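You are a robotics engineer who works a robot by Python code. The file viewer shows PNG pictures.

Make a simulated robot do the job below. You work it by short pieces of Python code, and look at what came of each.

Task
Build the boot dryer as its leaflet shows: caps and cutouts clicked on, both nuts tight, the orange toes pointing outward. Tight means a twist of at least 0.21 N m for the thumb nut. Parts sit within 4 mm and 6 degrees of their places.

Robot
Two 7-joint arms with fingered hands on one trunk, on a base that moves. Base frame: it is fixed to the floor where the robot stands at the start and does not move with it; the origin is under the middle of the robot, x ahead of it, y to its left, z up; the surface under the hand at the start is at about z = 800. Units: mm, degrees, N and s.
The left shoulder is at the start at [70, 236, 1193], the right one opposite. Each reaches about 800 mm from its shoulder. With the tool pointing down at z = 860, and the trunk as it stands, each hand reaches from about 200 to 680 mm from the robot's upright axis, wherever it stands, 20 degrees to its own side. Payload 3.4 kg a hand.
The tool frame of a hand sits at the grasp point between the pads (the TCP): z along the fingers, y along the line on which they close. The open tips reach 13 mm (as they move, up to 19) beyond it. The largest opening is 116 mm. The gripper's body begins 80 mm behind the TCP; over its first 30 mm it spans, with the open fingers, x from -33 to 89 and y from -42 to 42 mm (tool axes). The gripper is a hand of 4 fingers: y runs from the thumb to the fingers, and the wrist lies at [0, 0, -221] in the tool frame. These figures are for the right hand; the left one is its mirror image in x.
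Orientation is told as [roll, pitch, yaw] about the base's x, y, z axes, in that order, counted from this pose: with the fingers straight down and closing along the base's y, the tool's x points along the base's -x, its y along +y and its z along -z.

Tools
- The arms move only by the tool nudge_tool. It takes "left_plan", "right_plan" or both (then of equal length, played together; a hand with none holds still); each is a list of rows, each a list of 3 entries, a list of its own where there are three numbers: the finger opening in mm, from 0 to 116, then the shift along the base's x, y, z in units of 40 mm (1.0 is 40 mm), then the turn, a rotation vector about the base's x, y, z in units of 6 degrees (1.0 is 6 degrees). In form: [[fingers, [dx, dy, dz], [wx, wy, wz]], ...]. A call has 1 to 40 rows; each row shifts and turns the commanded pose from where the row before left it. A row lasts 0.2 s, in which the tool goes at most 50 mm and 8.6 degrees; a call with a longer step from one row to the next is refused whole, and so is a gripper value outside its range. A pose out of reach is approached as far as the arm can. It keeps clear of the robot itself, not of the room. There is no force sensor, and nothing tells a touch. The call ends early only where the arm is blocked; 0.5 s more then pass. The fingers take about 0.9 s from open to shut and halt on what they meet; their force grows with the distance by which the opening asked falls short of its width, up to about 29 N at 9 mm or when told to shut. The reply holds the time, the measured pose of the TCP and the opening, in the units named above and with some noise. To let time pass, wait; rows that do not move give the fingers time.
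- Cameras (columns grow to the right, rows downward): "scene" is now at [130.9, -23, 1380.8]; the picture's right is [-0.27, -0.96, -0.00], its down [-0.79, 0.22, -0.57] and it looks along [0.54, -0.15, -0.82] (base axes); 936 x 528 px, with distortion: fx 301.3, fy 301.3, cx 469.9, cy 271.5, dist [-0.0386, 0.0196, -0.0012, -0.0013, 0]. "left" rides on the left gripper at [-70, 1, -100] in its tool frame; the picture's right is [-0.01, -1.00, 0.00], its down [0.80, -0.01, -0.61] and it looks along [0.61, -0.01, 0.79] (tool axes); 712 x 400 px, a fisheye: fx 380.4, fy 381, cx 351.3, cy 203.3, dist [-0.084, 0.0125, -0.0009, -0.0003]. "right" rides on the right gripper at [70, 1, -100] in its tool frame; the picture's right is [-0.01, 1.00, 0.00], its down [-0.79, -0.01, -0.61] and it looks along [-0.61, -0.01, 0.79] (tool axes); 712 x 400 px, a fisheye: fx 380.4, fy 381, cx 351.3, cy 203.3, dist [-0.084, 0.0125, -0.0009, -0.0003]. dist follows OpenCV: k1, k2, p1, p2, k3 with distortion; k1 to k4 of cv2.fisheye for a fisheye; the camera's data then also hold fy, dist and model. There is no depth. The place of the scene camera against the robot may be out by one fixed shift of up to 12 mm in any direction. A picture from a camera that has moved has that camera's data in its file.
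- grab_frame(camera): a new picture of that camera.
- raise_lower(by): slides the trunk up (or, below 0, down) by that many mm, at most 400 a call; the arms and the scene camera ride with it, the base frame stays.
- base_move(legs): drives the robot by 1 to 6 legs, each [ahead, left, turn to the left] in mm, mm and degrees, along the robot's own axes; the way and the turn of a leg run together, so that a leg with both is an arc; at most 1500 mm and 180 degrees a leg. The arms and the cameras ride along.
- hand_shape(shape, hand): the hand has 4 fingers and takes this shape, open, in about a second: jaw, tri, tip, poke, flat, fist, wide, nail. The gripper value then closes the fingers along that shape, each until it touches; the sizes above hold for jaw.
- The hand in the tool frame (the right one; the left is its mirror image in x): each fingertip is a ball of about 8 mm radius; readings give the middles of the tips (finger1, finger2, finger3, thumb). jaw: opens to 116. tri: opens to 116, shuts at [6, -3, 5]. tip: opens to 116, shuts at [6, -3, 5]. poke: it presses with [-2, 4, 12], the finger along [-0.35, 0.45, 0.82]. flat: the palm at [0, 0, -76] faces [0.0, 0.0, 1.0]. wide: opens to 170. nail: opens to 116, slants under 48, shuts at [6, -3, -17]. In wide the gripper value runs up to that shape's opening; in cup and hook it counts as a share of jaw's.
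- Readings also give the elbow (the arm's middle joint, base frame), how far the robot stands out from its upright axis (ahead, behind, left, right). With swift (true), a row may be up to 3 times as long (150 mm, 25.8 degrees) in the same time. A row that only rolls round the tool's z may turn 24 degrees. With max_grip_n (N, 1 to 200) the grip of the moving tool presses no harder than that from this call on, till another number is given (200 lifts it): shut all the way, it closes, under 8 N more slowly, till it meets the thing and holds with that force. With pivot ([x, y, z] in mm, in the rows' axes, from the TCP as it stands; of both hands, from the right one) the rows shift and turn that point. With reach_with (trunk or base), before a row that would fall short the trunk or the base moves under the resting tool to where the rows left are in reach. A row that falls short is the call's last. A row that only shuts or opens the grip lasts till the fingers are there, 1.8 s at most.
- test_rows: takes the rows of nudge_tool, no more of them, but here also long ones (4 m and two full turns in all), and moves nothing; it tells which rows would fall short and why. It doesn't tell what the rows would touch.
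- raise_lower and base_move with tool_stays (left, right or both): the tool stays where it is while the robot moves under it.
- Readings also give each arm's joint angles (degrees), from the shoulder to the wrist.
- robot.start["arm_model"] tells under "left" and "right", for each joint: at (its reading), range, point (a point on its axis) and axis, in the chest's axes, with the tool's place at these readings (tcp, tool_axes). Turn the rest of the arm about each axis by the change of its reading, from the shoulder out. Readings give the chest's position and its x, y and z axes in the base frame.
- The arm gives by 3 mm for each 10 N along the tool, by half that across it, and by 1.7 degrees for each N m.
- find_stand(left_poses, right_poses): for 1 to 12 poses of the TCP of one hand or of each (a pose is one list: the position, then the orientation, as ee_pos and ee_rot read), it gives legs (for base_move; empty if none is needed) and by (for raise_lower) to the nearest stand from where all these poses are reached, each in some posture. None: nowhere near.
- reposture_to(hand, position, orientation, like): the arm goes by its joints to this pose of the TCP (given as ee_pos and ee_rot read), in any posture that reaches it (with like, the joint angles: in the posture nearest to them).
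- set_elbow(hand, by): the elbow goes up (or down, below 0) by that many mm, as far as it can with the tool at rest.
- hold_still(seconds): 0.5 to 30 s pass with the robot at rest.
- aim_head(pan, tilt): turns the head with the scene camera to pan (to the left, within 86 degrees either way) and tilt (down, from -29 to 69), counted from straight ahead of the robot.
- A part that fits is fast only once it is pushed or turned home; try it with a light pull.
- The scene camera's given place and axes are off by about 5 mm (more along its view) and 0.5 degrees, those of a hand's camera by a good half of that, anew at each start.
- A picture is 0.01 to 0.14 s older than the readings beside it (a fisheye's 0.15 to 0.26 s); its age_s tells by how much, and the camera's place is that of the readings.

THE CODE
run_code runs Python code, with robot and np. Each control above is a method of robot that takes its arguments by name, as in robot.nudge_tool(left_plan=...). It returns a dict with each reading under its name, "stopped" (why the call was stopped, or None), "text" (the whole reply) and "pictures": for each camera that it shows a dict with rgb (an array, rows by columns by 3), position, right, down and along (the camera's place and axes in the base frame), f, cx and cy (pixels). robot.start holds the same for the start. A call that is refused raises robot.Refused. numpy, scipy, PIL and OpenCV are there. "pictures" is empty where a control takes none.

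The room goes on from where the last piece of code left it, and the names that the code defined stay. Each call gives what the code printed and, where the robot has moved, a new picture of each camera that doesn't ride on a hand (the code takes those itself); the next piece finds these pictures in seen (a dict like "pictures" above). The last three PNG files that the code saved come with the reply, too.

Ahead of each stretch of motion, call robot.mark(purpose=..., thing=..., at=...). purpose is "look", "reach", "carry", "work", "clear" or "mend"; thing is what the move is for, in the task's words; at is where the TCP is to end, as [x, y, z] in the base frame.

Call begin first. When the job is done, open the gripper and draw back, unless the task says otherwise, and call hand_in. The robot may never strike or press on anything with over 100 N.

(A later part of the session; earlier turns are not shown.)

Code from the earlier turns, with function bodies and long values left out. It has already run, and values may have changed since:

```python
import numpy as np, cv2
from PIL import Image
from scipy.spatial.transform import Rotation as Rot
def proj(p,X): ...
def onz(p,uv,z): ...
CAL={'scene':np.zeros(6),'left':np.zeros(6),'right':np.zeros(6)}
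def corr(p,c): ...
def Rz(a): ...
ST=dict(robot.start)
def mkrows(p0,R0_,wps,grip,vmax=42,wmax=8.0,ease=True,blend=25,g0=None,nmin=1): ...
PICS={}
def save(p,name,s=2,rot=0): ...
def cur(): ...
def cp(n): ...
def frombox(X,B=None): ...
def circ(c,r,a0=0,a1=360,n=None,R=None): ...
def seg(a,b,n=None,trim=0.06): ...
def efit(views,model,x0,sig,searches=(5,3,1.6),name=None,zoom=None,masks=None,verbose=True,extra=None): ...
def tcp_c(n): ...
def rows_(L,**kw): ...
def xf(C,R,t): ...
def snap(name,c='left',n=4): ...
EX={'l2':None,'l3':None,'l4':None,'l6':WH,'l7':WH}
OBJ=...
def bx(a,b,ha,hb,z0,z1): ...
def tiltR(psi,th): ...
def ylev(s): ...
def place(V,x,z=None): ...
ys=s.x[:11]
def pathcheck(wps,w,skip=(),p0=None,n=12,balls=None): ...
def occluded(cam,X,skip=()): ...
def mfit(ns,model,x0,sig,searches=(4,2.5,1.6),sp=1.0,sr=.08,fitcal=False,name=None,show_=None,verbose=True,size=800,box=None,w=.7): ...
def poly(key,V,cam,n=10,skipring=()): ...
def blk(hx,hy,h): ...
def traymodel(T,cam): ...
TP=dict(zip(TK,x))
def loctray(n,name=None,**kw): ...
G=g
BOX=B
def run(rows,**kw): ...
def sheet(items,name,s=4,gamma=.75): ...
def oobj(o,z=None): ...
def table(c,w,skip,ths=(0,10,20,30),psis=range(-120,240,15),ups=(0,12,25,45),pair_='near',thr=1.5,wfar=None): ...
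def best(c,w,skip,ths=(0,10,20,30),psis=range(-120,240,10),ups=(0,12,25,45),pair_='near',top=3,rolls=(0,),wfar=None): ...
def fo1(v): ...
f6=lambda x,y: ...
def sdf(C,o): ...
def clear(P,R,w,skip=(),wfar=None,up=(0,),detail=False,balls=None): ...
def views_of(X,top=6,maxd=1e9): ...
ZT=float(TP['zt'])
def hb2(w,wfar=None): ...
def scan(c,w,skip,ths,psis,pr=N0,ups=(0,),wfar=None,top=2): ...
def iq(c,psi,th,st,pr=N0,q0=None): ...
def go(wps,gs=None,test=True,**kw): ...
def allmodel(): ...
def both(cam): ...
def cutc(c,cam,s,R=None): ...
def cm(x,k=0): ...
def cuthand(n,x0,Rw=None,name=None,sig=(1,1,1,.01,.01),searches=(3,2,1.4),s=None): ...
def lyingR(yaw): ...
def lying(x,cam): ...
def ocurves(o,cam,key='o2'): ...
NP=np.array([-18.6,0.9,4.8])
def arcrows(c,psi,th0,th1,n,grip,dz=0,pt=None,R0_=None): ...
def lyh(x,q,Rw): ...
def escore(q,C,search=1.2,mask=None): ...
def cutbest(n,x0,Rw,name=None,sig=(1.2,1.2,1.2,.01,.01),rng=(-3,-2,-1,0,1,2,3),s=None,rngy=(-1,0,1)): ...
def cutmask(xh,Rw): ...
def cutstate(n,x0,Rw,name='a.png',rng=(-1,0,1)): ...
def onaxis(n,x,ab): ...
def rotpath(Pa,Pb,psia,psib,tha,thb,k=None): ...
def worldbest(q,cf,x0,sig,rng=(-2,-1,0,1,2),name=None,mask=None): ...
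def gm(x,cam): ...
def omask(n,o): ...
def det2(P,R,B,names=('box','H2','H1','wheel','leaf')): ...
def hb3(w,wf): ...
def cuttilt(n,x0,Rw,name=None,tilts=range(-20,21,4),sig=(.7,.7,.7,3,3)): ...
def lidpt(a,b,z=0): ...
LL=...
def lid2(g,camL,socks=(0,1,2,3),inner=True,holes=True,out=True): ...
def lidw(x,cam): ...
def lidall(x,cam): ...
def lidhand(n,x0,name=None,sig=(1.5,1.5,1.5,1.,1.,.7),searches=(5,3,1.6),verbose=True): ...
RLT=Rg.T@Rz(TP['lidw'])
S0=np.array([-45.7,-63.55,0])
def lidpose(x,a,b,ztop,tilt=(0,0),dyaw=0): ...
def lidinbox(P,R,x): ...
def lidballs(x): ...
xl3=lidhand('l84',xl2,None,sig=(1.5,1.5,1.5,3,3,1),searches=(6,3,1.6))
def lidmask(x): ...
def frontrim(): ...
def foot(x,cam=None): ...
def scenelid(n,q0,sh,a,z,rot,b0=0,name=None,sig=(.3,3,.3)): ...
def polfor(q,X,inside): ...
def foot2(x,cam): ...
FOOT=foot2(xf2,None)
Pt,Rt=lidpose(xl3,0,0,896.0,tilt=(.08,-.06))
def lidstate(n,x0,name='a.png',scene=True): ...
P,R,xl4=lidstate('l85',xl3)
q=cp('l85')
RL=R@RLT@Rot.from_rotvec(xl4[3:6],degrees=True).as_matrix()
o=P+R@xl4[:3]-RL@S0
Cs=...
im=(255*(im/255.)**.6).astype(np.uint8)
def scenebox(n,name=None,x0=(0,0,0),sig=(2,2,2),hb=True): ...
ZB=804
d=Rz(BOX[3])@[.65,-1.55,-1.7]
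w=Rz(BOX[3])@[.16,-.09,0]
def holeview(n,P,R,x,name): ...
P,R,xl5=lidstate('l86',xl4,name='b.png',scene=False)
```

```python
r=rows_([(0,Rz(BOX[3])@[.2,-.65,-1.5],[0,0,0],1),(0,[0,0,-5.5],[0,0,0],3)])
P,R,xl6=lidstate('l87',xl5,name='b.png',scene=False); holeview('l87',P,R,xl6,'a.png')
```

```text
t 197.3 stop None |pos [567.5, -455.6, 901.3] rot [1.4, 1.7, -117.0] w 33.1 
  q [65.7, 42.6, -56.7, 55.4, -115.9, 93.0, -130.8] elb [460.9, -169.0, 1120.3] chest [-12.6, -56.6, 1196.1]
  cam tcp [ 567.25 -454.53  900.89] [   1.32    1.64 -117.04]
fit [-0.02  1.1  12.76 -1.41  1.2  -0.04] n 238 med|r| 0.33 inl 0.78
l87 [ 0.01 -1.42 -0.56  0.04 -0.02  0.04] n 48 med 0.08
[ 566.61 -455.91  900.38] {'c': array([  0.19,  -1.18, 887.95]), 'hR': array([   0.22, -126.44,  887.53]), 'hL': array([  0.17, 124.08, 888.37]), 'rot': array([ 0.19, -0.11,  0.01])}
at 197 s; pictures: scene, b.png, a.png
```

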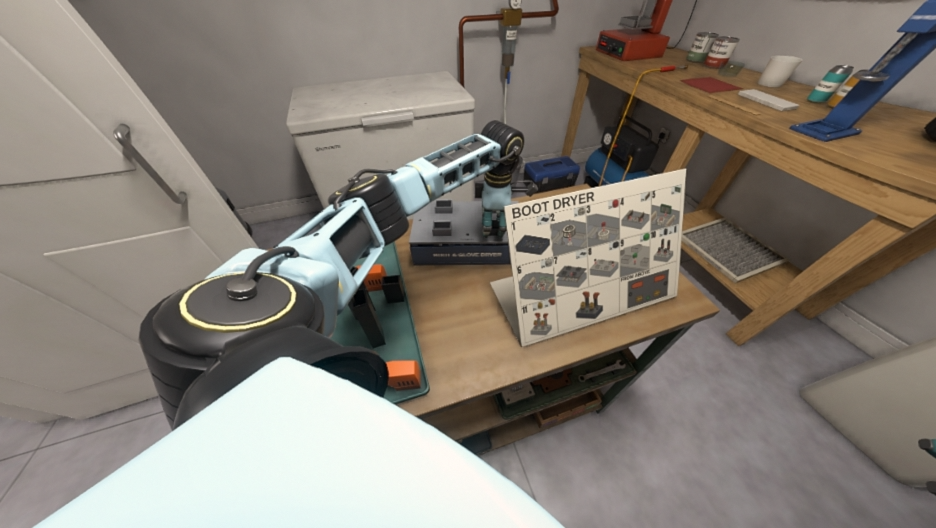

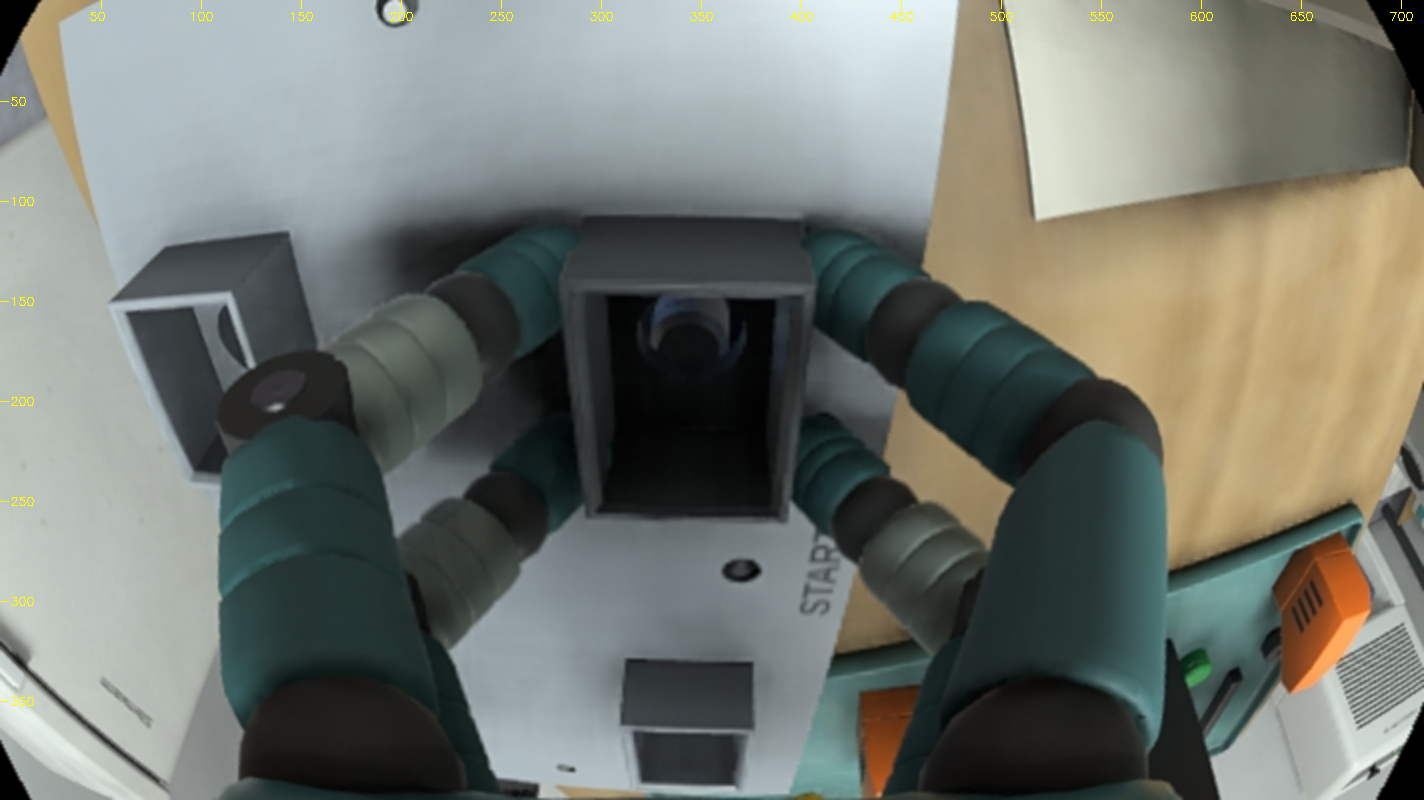

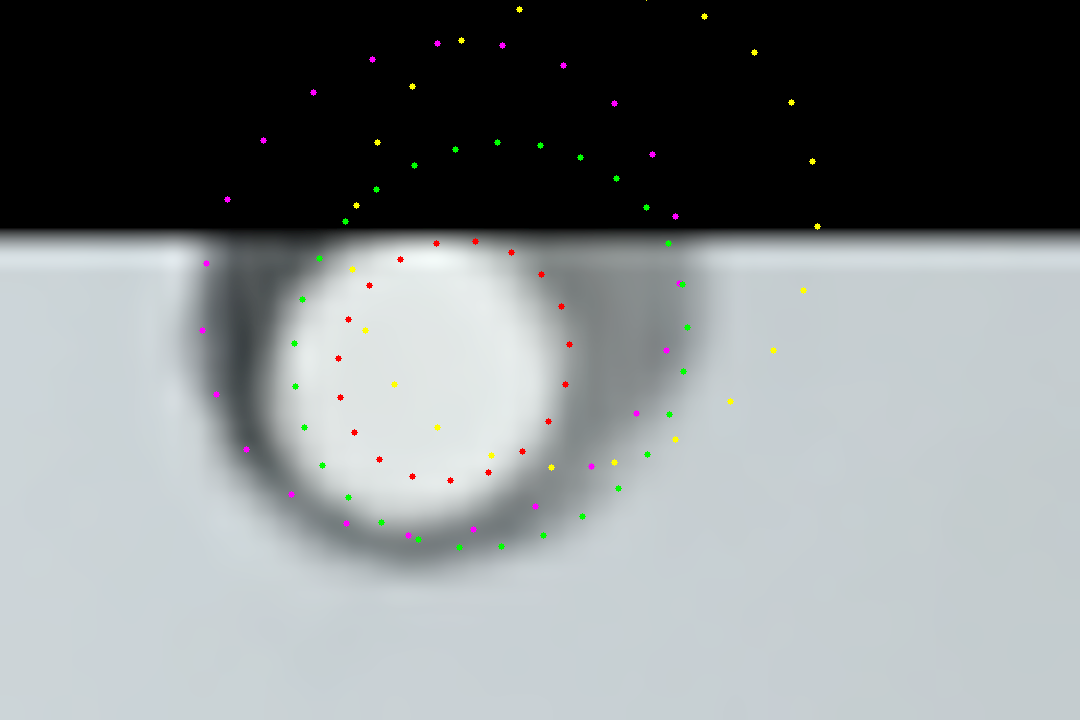

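```python
r=rows_([(0,Rz(BOX[3])@[0,.6,-4],[0,0,0],1),(0,[0,0,-6],[0,0,0],2),(0,[0,0,-3.8],[0,0,0],2)])
P,R,xl7=lidstate('l88',xl6,name='a.png',scene=False); snap('s88','scene',n=6); sheet([('s88',(390,180,540,280))],'b.png',s=10)
```

```text
t 198.7 stop None |pos [567.7, -456.7, 889.2] rot [1.4, 1.6, -117.0] w 33.1 
  q [64.7, 42.3, -56.9, 54.3, -115.9, 91.4, -131.4] elb [458.5, -167.4, 1117.6] chest [-13.0, -55.7, 1196.2]
  cam tcp [ 567.56 -454.54  888.71] [   1.43    1.5  -117.17]
fit [-0.07  1.13 12.74 -1.44  1.28 -0.03] n 233 med|r| 0.33 inl 0.79
l88 [ 0.32 -0.86 -0.47  0.02 -0.    0.03] n 48 med 0.08
[ 566.83 -455.3   888.51] {'c': array([  0.28,  -0.69, 875.95]), 'hR': array([   0.09, -125.95,  875.87]), 'hL': array([  0.46, 124.57, 876.03]), 'rot': array([ 0.04, -0.14, -0.09])}
b.png [   0 1500]
at 199 s; pictures: scene, a.png, b.png
```

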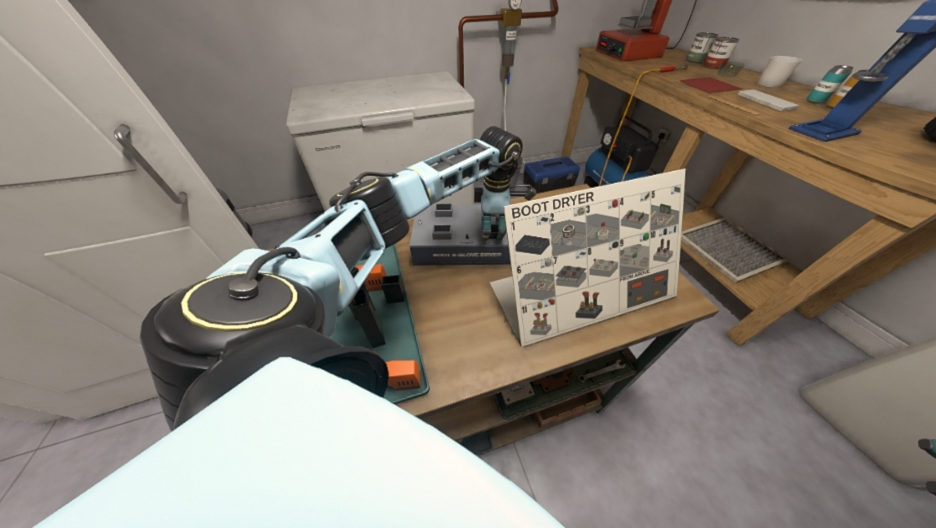

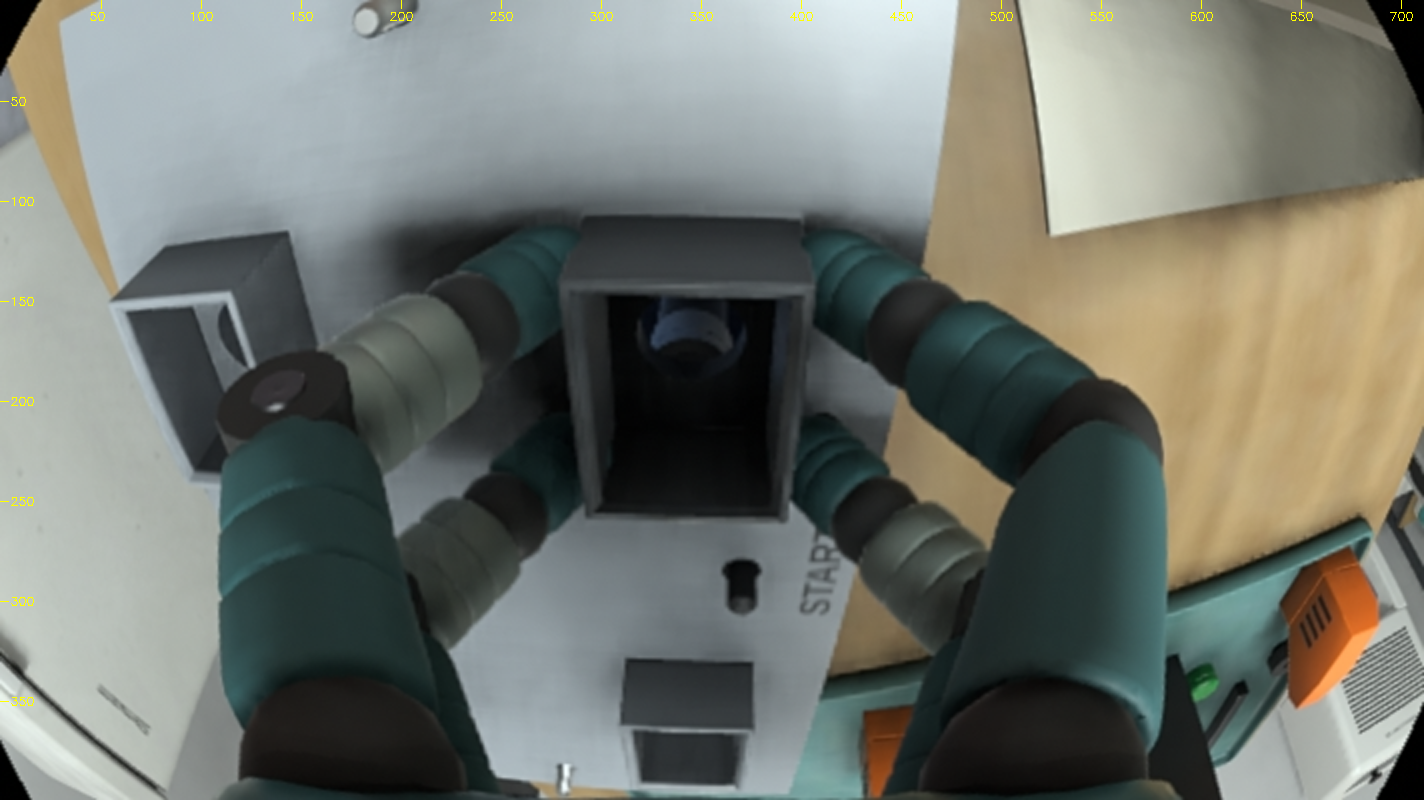

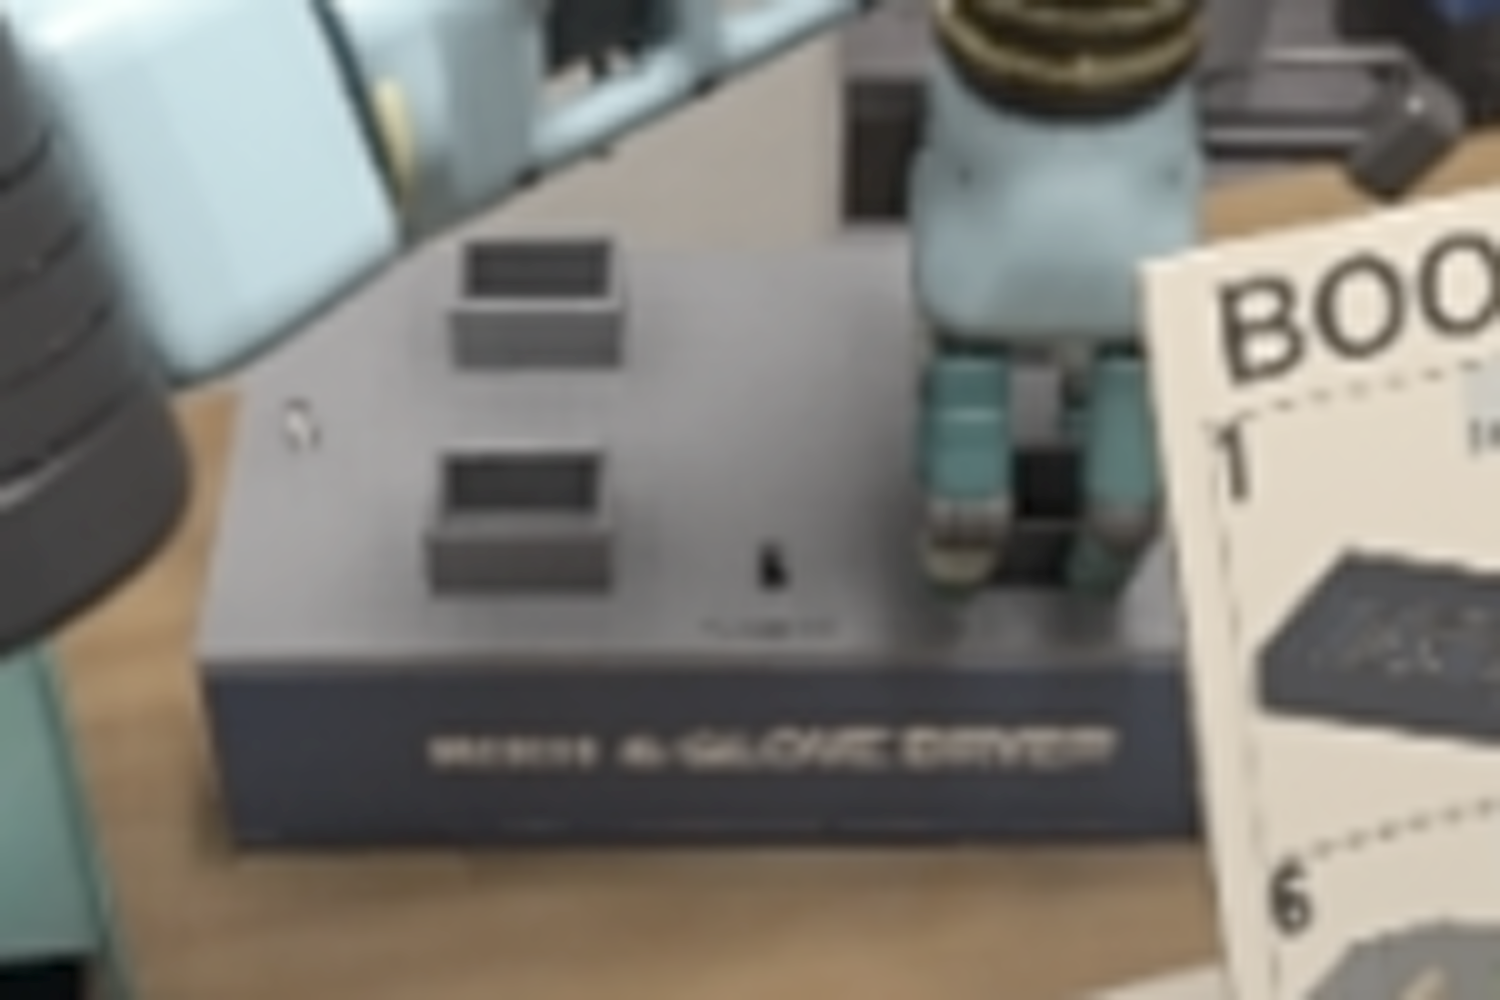

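```python
robot.mark(purpose='clear',thing='lid',at=[float(v) for v in cur()[0]+[0,0,45]])
r=rows_([(46,[0,0,1.5],[0,0,0],1),(46,[0,0,0.8],[0,0,0],2)]); print(ST['left_fingertips'])
P,R,xl8=lidstate('l89',xl7,name='a.png',scene=False)
ZL=875.5
for k in ('wheel','H1','H2','F','cutL','cutR'): OBJ.pop(k,None)
OBJ['box']=[bx(0,0,84.9,144.7,804,ZL),bx(-57.8,0,3.1,3.1,870,887),bx(0,125.5,3,3,870,888),bx(0,-125.5,3,3,870,888)]
for nm,a,b in (('FL',-45.7,63.55),('FR',-45.7,-63.55),('RL',45.7,63.55),('RR',45.7,-63.55)): OBJ['s'+nm]=[bx(a,b,17.35,23.04,ZL,ZL+21.1)]
print(views_of([743,-22,820],8))
scan([743,-22,ZT+9.5],34,('nut2','floor'),(5,10,15,20),range(-180,180,5),ups=(0,15,30,50,70),top=4)
```

```text
t 199.9 stop None |pos [568.4, -456.2, 891.8] rot [1.4, 1.6, -117.0] w 47.3 
  q [65.1, 42.1, -56.9, 54.0, -115.9, 91.6, -131.4] elb [458.6, -169.6, 1119.6] chest [-13.0, -55.4, 1196.2]
  cam tcp [ 566.29 -454.82  891.7 ] [   1.38    1.49 -116.99]
[[-19.3, 30.9, 4.7], [19.0, 30.8, 4.2], [19.1, -31.6, 4.9], [-18.7, -31.8, 4.5]]
fit [ 0.01  0.64 14.04 -1.54  1.35 -0.08] n 281 med|r| 0.29 inl 0.79
l89 [-1.59 -1.03  0.43  0.02 -0.04  0.03] n 47 med 0.11
[ 567.56 -456.1   890.73] {'c': array([  0.71,  -0.88, 876.67]), 'hR': array([   0.74, -126.14,  876.82]), 'hL': array([  0.68, 124.38, 876.51]), 'rot': array([-0.07, -0.04,  0.01])}
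[(105, 'l49', [574, 64], True), (107, 'l48', [570, 55], True), (155, 'l20', [162, 68], False), (180, 'l34', [395, 246], False), (185, 'l19', [189, 40], False), (208, 'l33', [392, 197], False), (209, 'l5', [27, 189], False), (234, 'l4', [60, 156], False)]
 th 5 [(165, [('s2', 2.1), ('rim', 3.4), ('y2', 8.3)]), (-165, [('rim', -0.8), ('s2', 8.4), ('y2', 17.7)]), (-130, [('y2', -3.9), ('s2', -3.7), ('rim', 2.7)]), (10, [('y2', -6.9), ('s2', 1.6), ('y1', 7.0)])]
 th 10 [(-180, [('s2', 3.2), ('rim', 4.1), ('y2', 15.7)]), (-135, [('y2', -3.0), ('s2', -2.1), ('rim', 3.7)]), (150, [('y2', -4.5), ('rim', 2.5), ('s2', 8.3)]), (10, [('y2', -6.8), ('s2', -0.4), ('y1', 10.5)])]
 th 15 [(-175, [('rim', 6.1), ('s2', 7.2), ('y2', 16.4)]), (-140, [('y2', -2.6), ('s2', -0.4), ('rim', 5.7)]), (155, [('y2', -3.7), ('s2', 1.1), ('rim', 6.2)]), (10, [('y2', -6.8), ('s2', -1.1), ('y1', 13.6)])]
 th 20 [(-180, [('s2', 6.1), ('y2', 8.2), ('rim', 10.1)]), (-150, [('y2', -0.8), ('s2', -0.8), ('rim', 8.2)]), (10, [('y2', -6.7), ('s2', 0.1), ('y1', 16.4)]), (150, [('y2', -9.6), ('s2', 0.2), ('y1', 4.8)])]
at 200 s; pictures: scene, a.png
```

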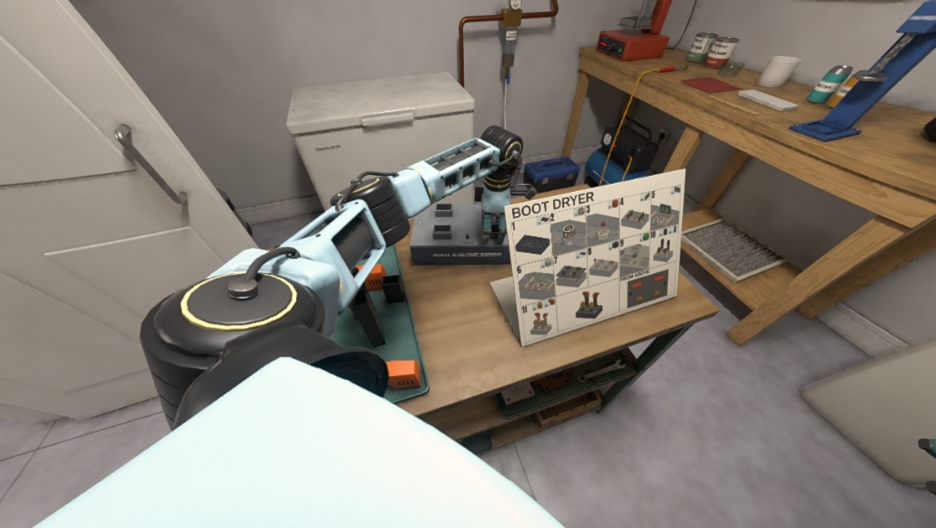

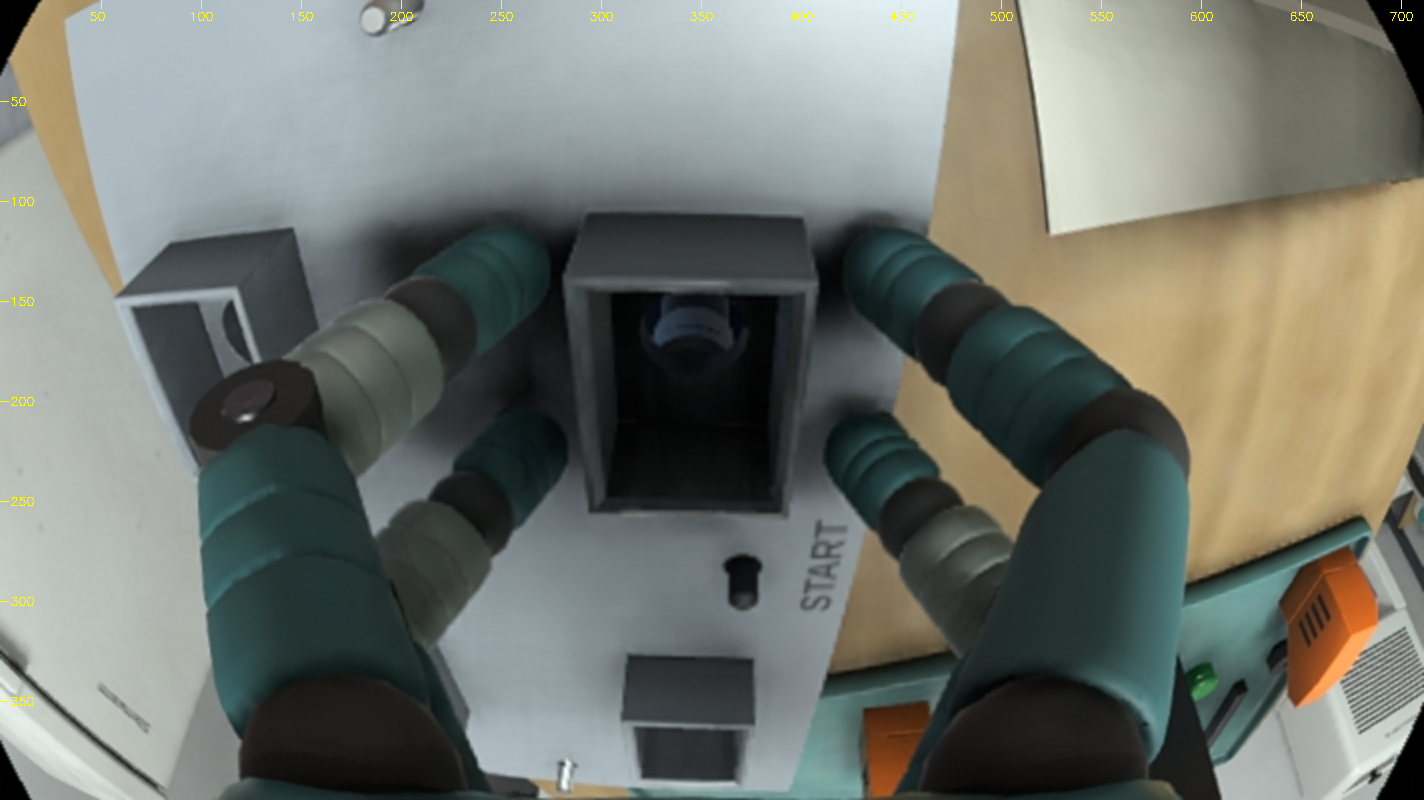

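```python
P0,R0_=cur(); Rn=tiltR(185,15); cn=np.array([743,-22,ZT+9.5]); Pn=cn-Rn@NP
wps=[(P0+[0,0,42],tiltR(-117,0))]+rotpath(P0+[0,0,42],[670,-250,955],-117,30,0,0)+rotpath([670,-250,955],Pn+[-3,-6,105],30,180,0,14)+[(Pn+[0,0,55],Rn)]
print(pathcheck(wps,40,skip=('nut2',),balls=hb2(40)))
robot.mark(purpose='reach',thing='thumb nut',at=[float(v) for v in Pn])
rows=mkrows(P0,R0_,wps,46,vmax=30,wmax=8.4,blend=14); print(len(rows))
for r_ in rows[4:]: r_[0]=35.
def testlong(rows):
    out=[]
    for i in range(0,len(rows),2):
        rr=rows[i:i+2]; Rr=Rot.identity()
        for r_ in rr: Rr=Rot.from_rotvec(np.array(r_[2])*6,degrees=True)*Rr
        out.append([rr[-1][0],[float(v) for v in np.sum([r_[1] for r_ in rr],0)],[float(v) for v in Rr.as_rotvec(degrees=True)/6]])
    return robot.test_rows(left_plan=out if len(rows)>40 else rows)['text']
print(testlong(rows))
```

```text
([('sFR', 0.7), ('box', 6.0), ('sRR', 34.8)], array([ 566., -455.,  896.]))
40
every row is in reach
left fingertips at the last pose, as now bent (base frame): [[748.0, -52.0, 869.0], [784.0, -49.0, 879.0], [779.0, 13.0, 879.0], [742.0, 11.0, 869.0]]
at 200 s; pictures: scene
```

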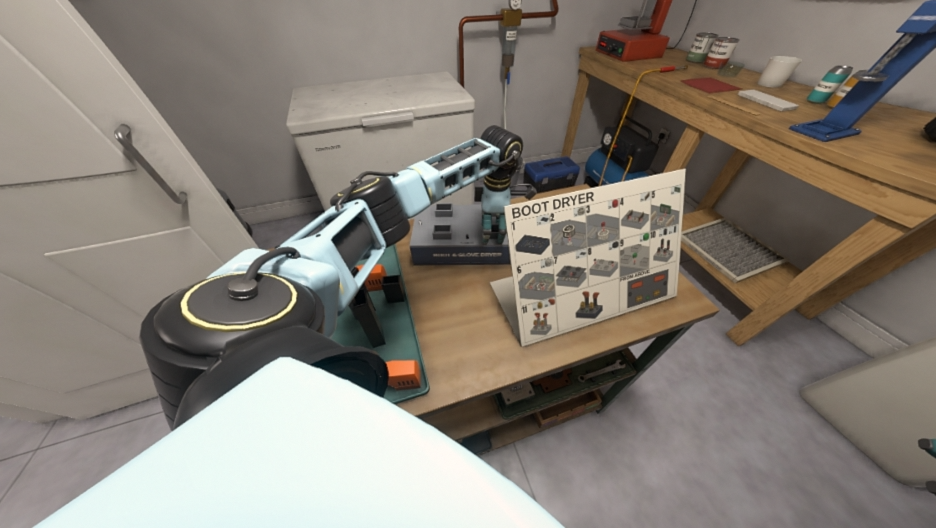

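```python
r=run(rows); p=snap('l90'); save(p,'a.png',2); P,R=loctray('l90',name='b.png',searches=(8,4,2,1.6))
```

```text
t 208.5 stop None |pos [759.3, -19.6, 877.5] rot [-0.2, 15.3, -174.8] w 34.8 
  q [18.7, 112.4, -69.3, 80.0, -65.6, 38.7, 133.1] elb [471.5, 72.7, 1271.3] chest [-11.7, -54.4, 1191.5]
  rows 40 cam tcp [758.98 -16.77 877.11] [  -0.21   15.27 -174.78]
l90 [-0.64 -0.86 -0.91  0.11 -0.08  0.  ] n 117 med 0.45
  tcp [757.67 -17.72 876.8 ] [  -0.16   15.16 -174.83]
at 208 s; pictures: scene, a.png, b.png
```

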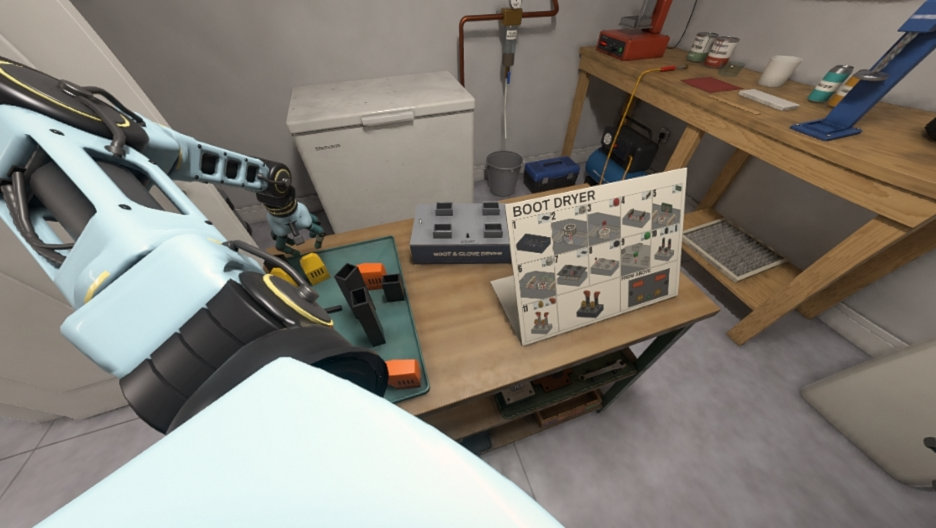

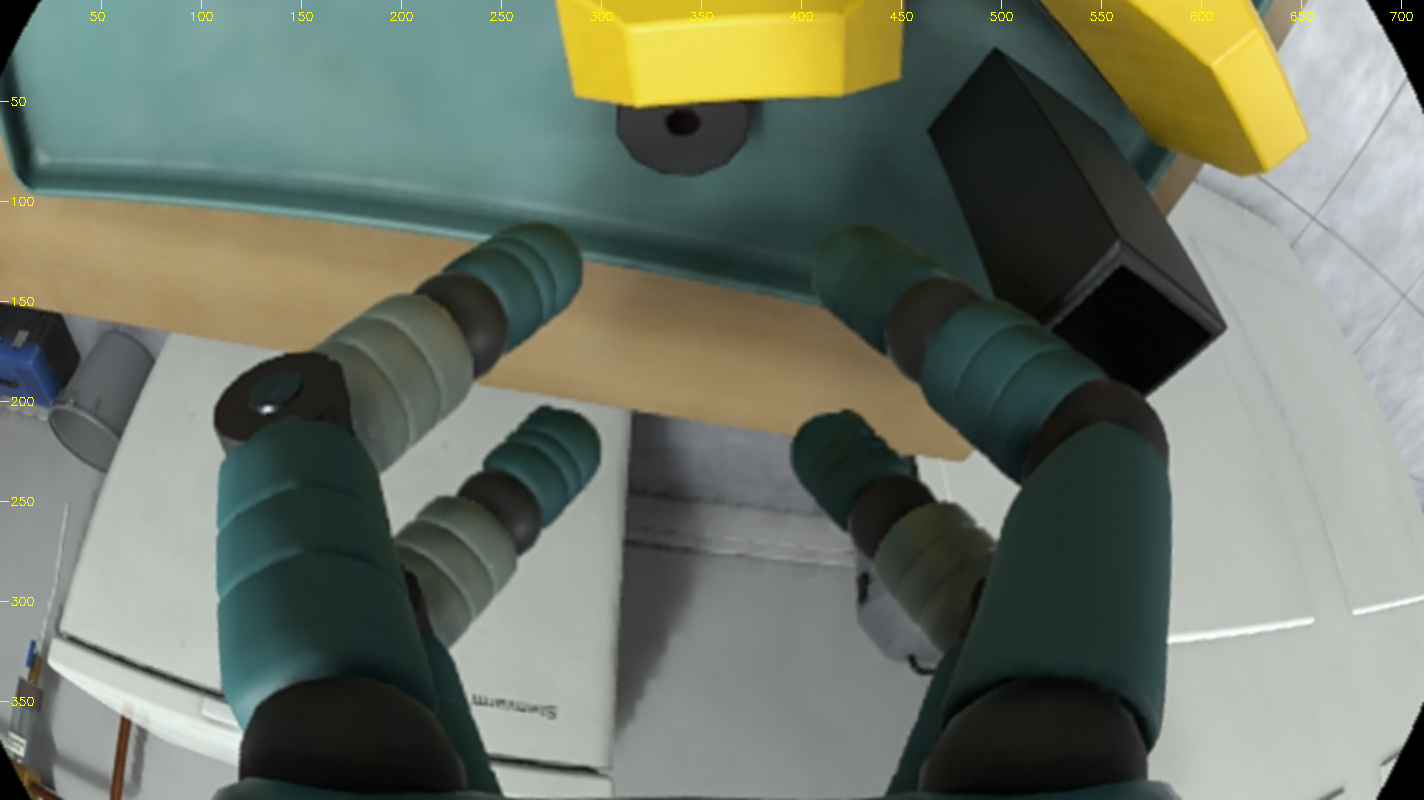

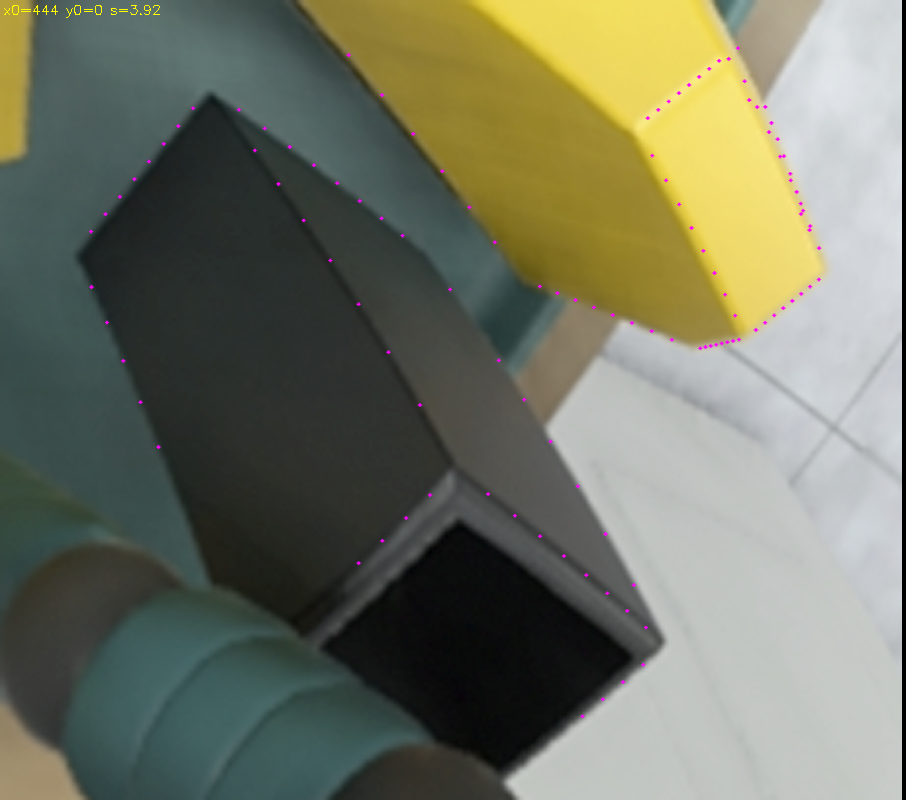

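```python
def nutc(c,ph,cam,s,R=None,bottom=True,hole=True):
    Rv,h,rh=s; R=np.eye(3) if R is None else R; v=(cam-c)@R; a=np.radians(ph+30*np.arange(13)); V=np.c_[Rv*np.cos(a),Rv*np.sin(a),np.zeros(13)]; C=[]
    for i in range(12): C.append(seg(V[i]+[0,0,h],V[i+1]+[0,0,h],n=4,trim=.18))
    if hole: C.append(circ([0,0,h],rh,n=16))
    if bottom:
        k0=int(np.floor((bottom_dir[0]-ph0_[0])/30))
        for i in range(k0-2,k0+3): C.append(seg(V[i%12],V[i%12+1],n=4,trim=.18))
    return [k@R.T+c for k in C]
bottom_dir=[0]; ph0_=[0]
loctray_=None
def nut1m(x,cam):
    v=cam-np.array([345,-44.7,ZT]); bottom_dir[0]=np.degrees(np.arctan2(v[1],v[0])); ph0_[0]=12
    return [('nut1',nutc(np.array([x[0],x[1],ZT]),x[2],cam,x[3:]))]
xn=mfit(['l65','l66','l67'],nut1m,[345,-44.7,12,13.0,15,3.2],[1,1,6,.5,1,.5],sp=0,searches=(4,2.5,1.4),name='a.png',show_=['l66','l67'],size=700)
NS=xn[3:].copy()
q=cp('l90'); c0=np.ravel(onz(q,np.array([341.3,60.5]),ZT+NS[1])); print(c0); m=np.zeros((400,712),np.uint8); m[:56]=1
best_=max((escore(q,nutc(np.r_[c0[:2],ZT],ph,q['position'],NS,bottom=False),1.5,m),ph) for ph in range(0,30,3)); print(best_)
n2=efit(q,lambda x,k:nutc(np.array([x[0],x[1],ZT]),x[2],q['position'],NS,bottom=False),[c0[0],c0[1],best_[1]],[1,1,5],searches=(2.5,1.5),masks=[m],name='b.png')
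```

```text
l65 [-1.54 -1.19 -1.39  0.02  0.01 -0.  ] n 14 med 0.34
l66 [-0.61 -0.35 -2.74  0.    0.06  0.05] n 60 med 0.36
l67 [-0.65 -0.35 -2.88 -0.06  0.02  0.06] n 50 med 0.44
x [344.17 -45.35  12.15  13.71  15.33   3.4 ]
[743.05 -22.18 822.22]
(np.float64(21.823315401876908), 15)
fit [743.39 -22.31  15.76] n 38 med|r| 0.18 inl 0.92
at 208 s; pictures: a.png, b.png
```

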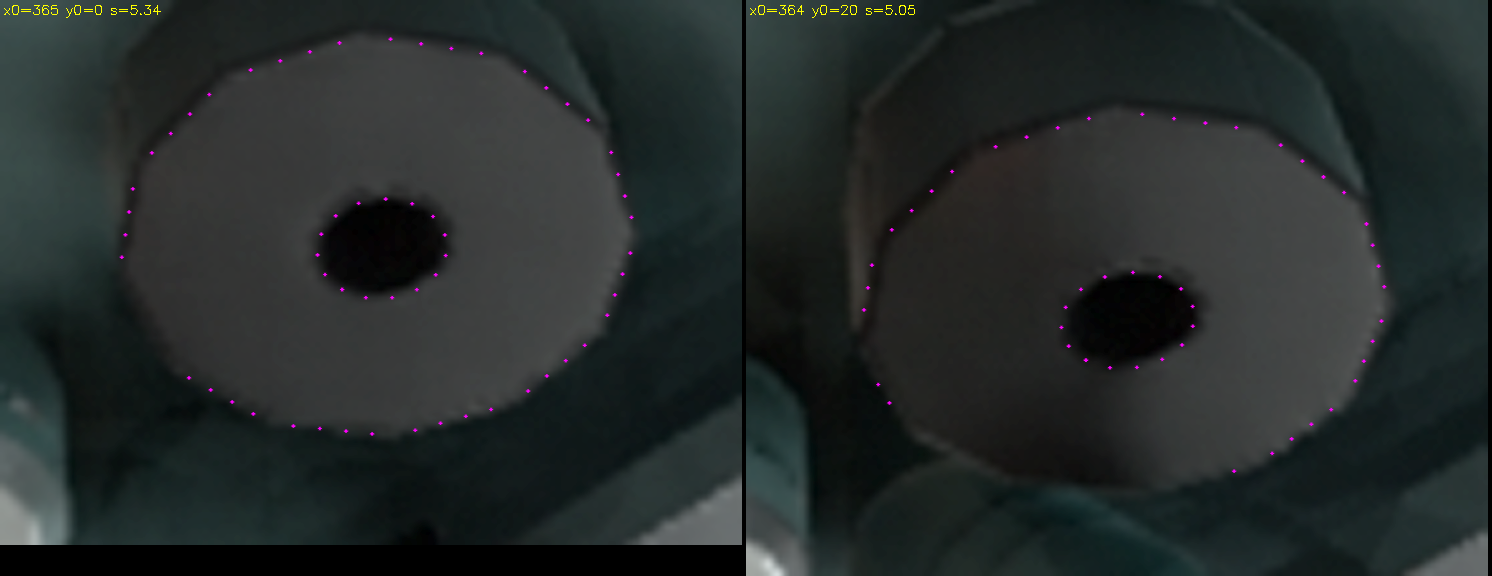

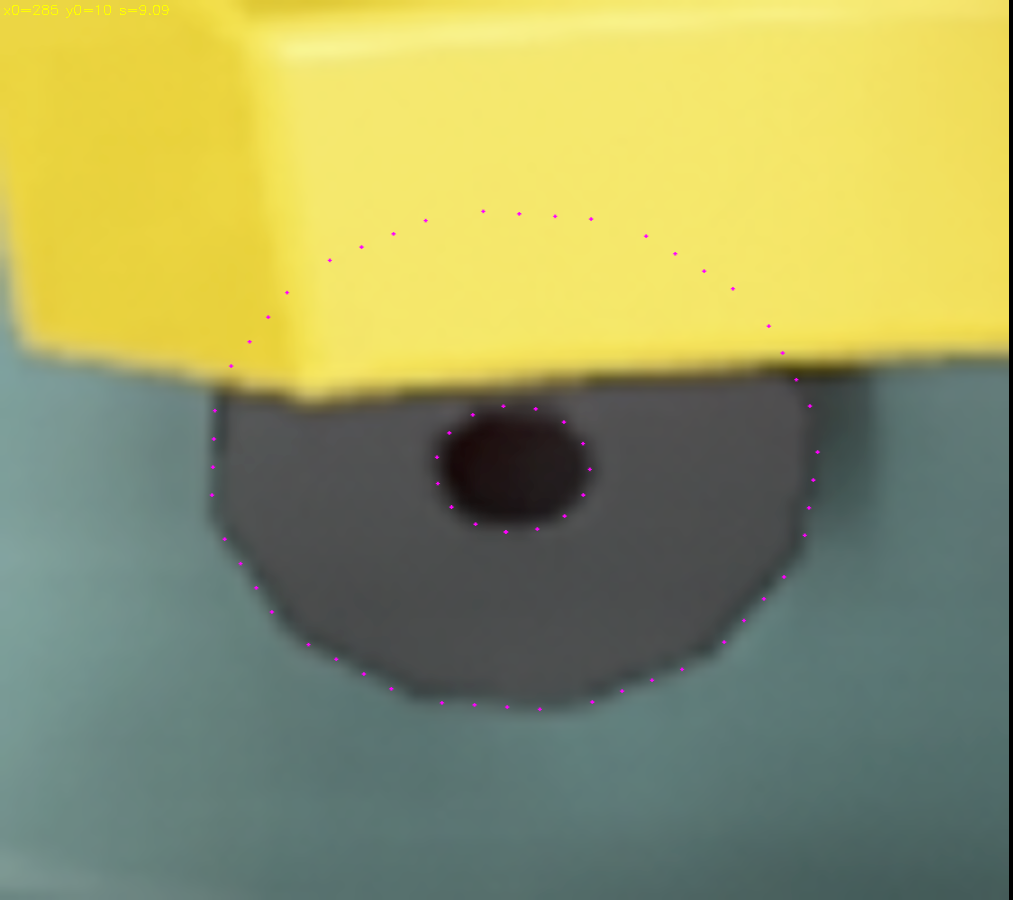

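```python
Rn=tiltR(181.5,15); cn=np.array([n2[0],n2[1],ZT+9.2]); Pn=cn-Rn@NP; st=tcp_c('l90')
wps=[(Pn+[0,0,28],Rn),(Pn,Rn)]; pc=pathcheck(wps,34,p0=st,skip=('nut2','floor'),balls=hb2(34)); print(pc)
if pc[0][0][1]>2.5:
    r=go(wps,vmax=14,blend=8,start=st,gs=[(0,34)])
    p=snap('l91'); save(p,'a.png',2); P,R=loctray('l91',name='b.png',searches=(6,3,1.6)); print('to go',Rz(181.5).T@(cn-(P+R@NP)),ST['left_fingertips'])
```

```text
([('s2', 4.8), ('y2', 14.7), ('rim', 17.5)], array([760., -21., 838.]))
t 209.9 stop None |pos [764.3, -20.9, 826.6] rot [0.0, 14.9, -178.8] w 34.4 
  q [18.2, 104.2, -71.3, 73.4, -65.3, 35.0, 127.4] elb [485.9, 66.1, 1233.5] chest [-11.4, -54.5, 1191.5]
  rows 5 cam tcp [765.3  -20.89 827.26] [   0.03   14.88 -178.64]
  err [5.21 0.07 1.73] q [18.2, 104.2, -71.3, 73.4, -65.3, 35.0, 127.4] elbow [485.9, 66.1, 1233.5]
Traceback (most recent call last):
  File "code41", line 5, in loctray
    cam=cp(n)['position']; Mo=traymodel(TP,cam); mfit([n],lambda x,c:Mo,[],[],searches=kw.pop('searches',(6,3,1.6)),sp=1.3,name=name,**kw); P,R=tcp_c(n); print('  tcp',P,rpyof(R)); return P,R
                              ~~~~~~~~~^^^^^^^^
  File "code40", line 75, in traymodel
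    M=[('lid',xf(lidcurves(g),Rz(T['lidw']),np.array([T['lidx'],T['lidy'],T['lidz']])))]
                 ~~~~~~~~~^^^
  File "code40", line 59, in lidcurves
    if 'out' in P: C+=rectN('lo',[0,0,0],g['A'],g['B'],step=8)
                      ~~~~~^^^^^^^^^^^^^^^^^^^^^^^^^^^^^^^^^^^
  File "code24", line 9, in rectN
    if key not in NS: NS[key]=[int(np.clip(round(2*l/step),4,40)) for l in (hb,ha,hb,ha)]
                      ~~^^^^^
IndexError: only integers, slices (`:`), ellipsis (`...`), numpy.newaxis (`None`) and integer or boolean arrays are valid indices
at 210 s; pictures: scene, a.png
```

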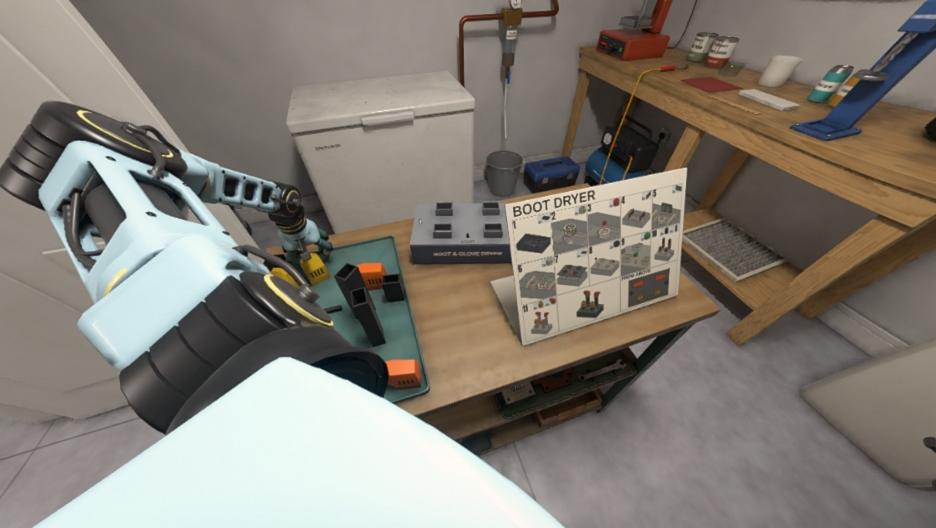

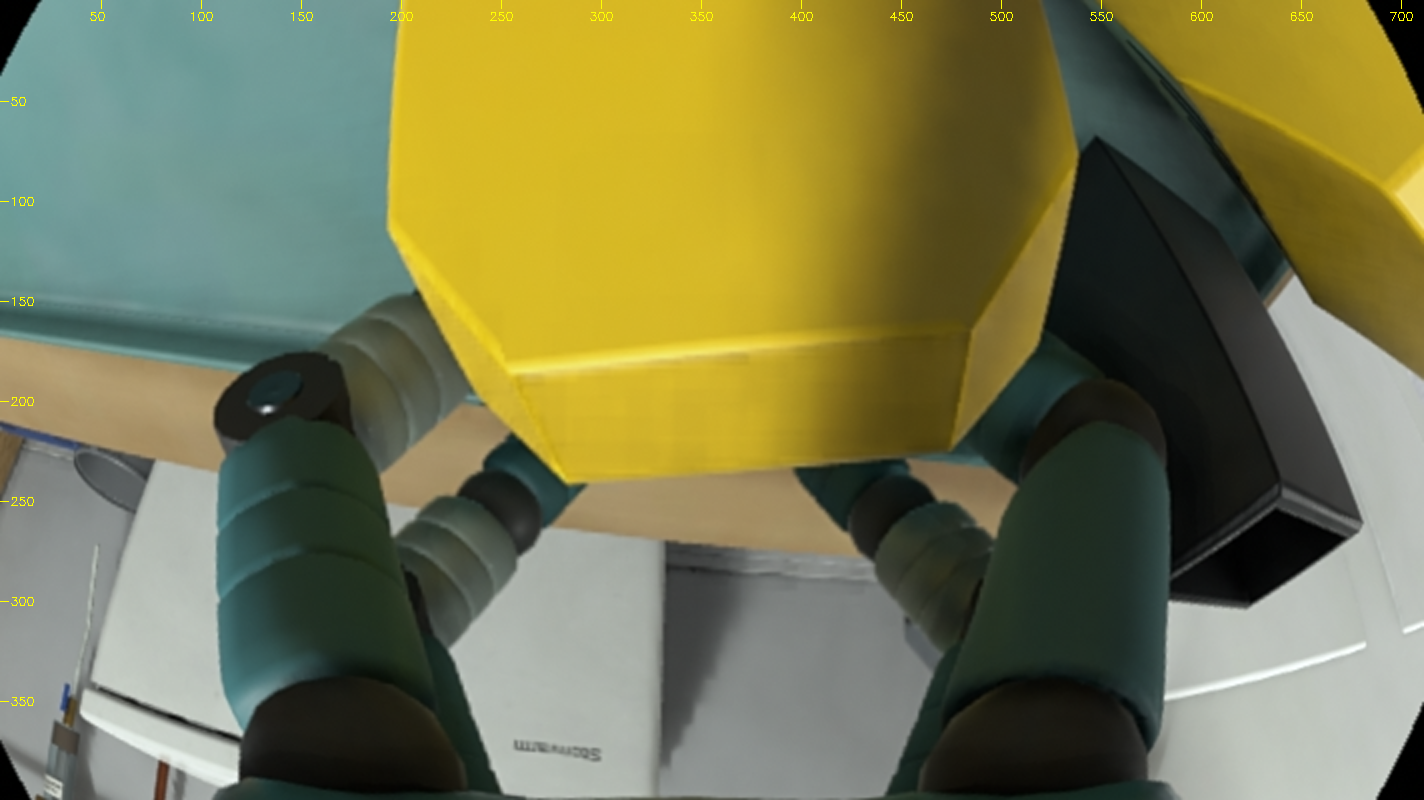

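```python
NUT=np.array(NS); NS={}
def near3(x,cam):
    return [('y2',poly('y2',place(ylev(ys),x[0:3],ZT+x[9]),cam,10)),('y1',poly('y1',place(ylev(ys),x[3:6],ZT+x[9]),cam,10)),('s2',poly('s2',place(blk(TP['tl']+x[10],TP['tw']+x[11],TP['sh']+x[12]),x[6:9],ZT),cam,12))]
occ0=occluded
def occluded(cam,X,skip=()): return occ0(cam,X,skip=tuple(skip)+SKIP)
SKIP=()
x0=[TP[k+c] for k in ('y2','y1','s2') for c in 'xyw']+[0,0,0,0]
loctray('l91',searches=(10,6,3,1.6))
x3_=mfit(['l90','l91','l79'],near3,x0,[.5,.5,1]*3+[.4,.3,.3,.5],searches=(4,2.5,1.6),sp=1.3,name='a.png',show_=['l91'])
q=cp('l90'); n2=efit(q,lambda x,k:nutc(np.array([x[0],x[1],ZT]),x[2],q['position'],NUT,bottom=False),n2,[1,1,5],searches=(2.5,1.5),masks=[m])
P,R=tcp_c('l91'); cn=np.array([n2[0],n2[1],ZT+9.2]); print(tcp_c('l90')[0],P,'to go',Rz(181.5).T@(cn-(P+R@NP)),ST['left_fingertips'])
```

```text
l91 [-0.06 -2.28 -3.66  0.03 -0.06  0.04] n 92 med 0.33
  tcp [760.97 -21.21 827.65] [   0.03   14.85 -178.71]
l90 [-0.37 -1.46 -1.2   0.01 -0.13  0.01] n 171 med 0.42
l91 [ 0.27 -2.48 -3.26  0.03  0.06  0.01] n 137 med 0.29
l79 [ 2.49 -2.08  0.75  0.02  0.   -0.04] n 323 med 0.22
x [ 697.85  -28.07  -85.28  684.81   48.17 -120.46  739.05   56.9    69.45   -0.     -0.16    0.03   -0.11]
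fit [742.9  -22.21  15.89] n 38 med|r| 0.18 inl 0.92
[757.19 -17.6  876.65] [761.15 -20.62 827.24] to go [ 1.54  0.24 -1.75] [[-18.3, 26.2, 5.5], [19.0, 24.8, 4.2], [19.2, -25.0, 4.5], [-19.4, -25.1, 4.8]]
at 210 s; pictures: a.png
```

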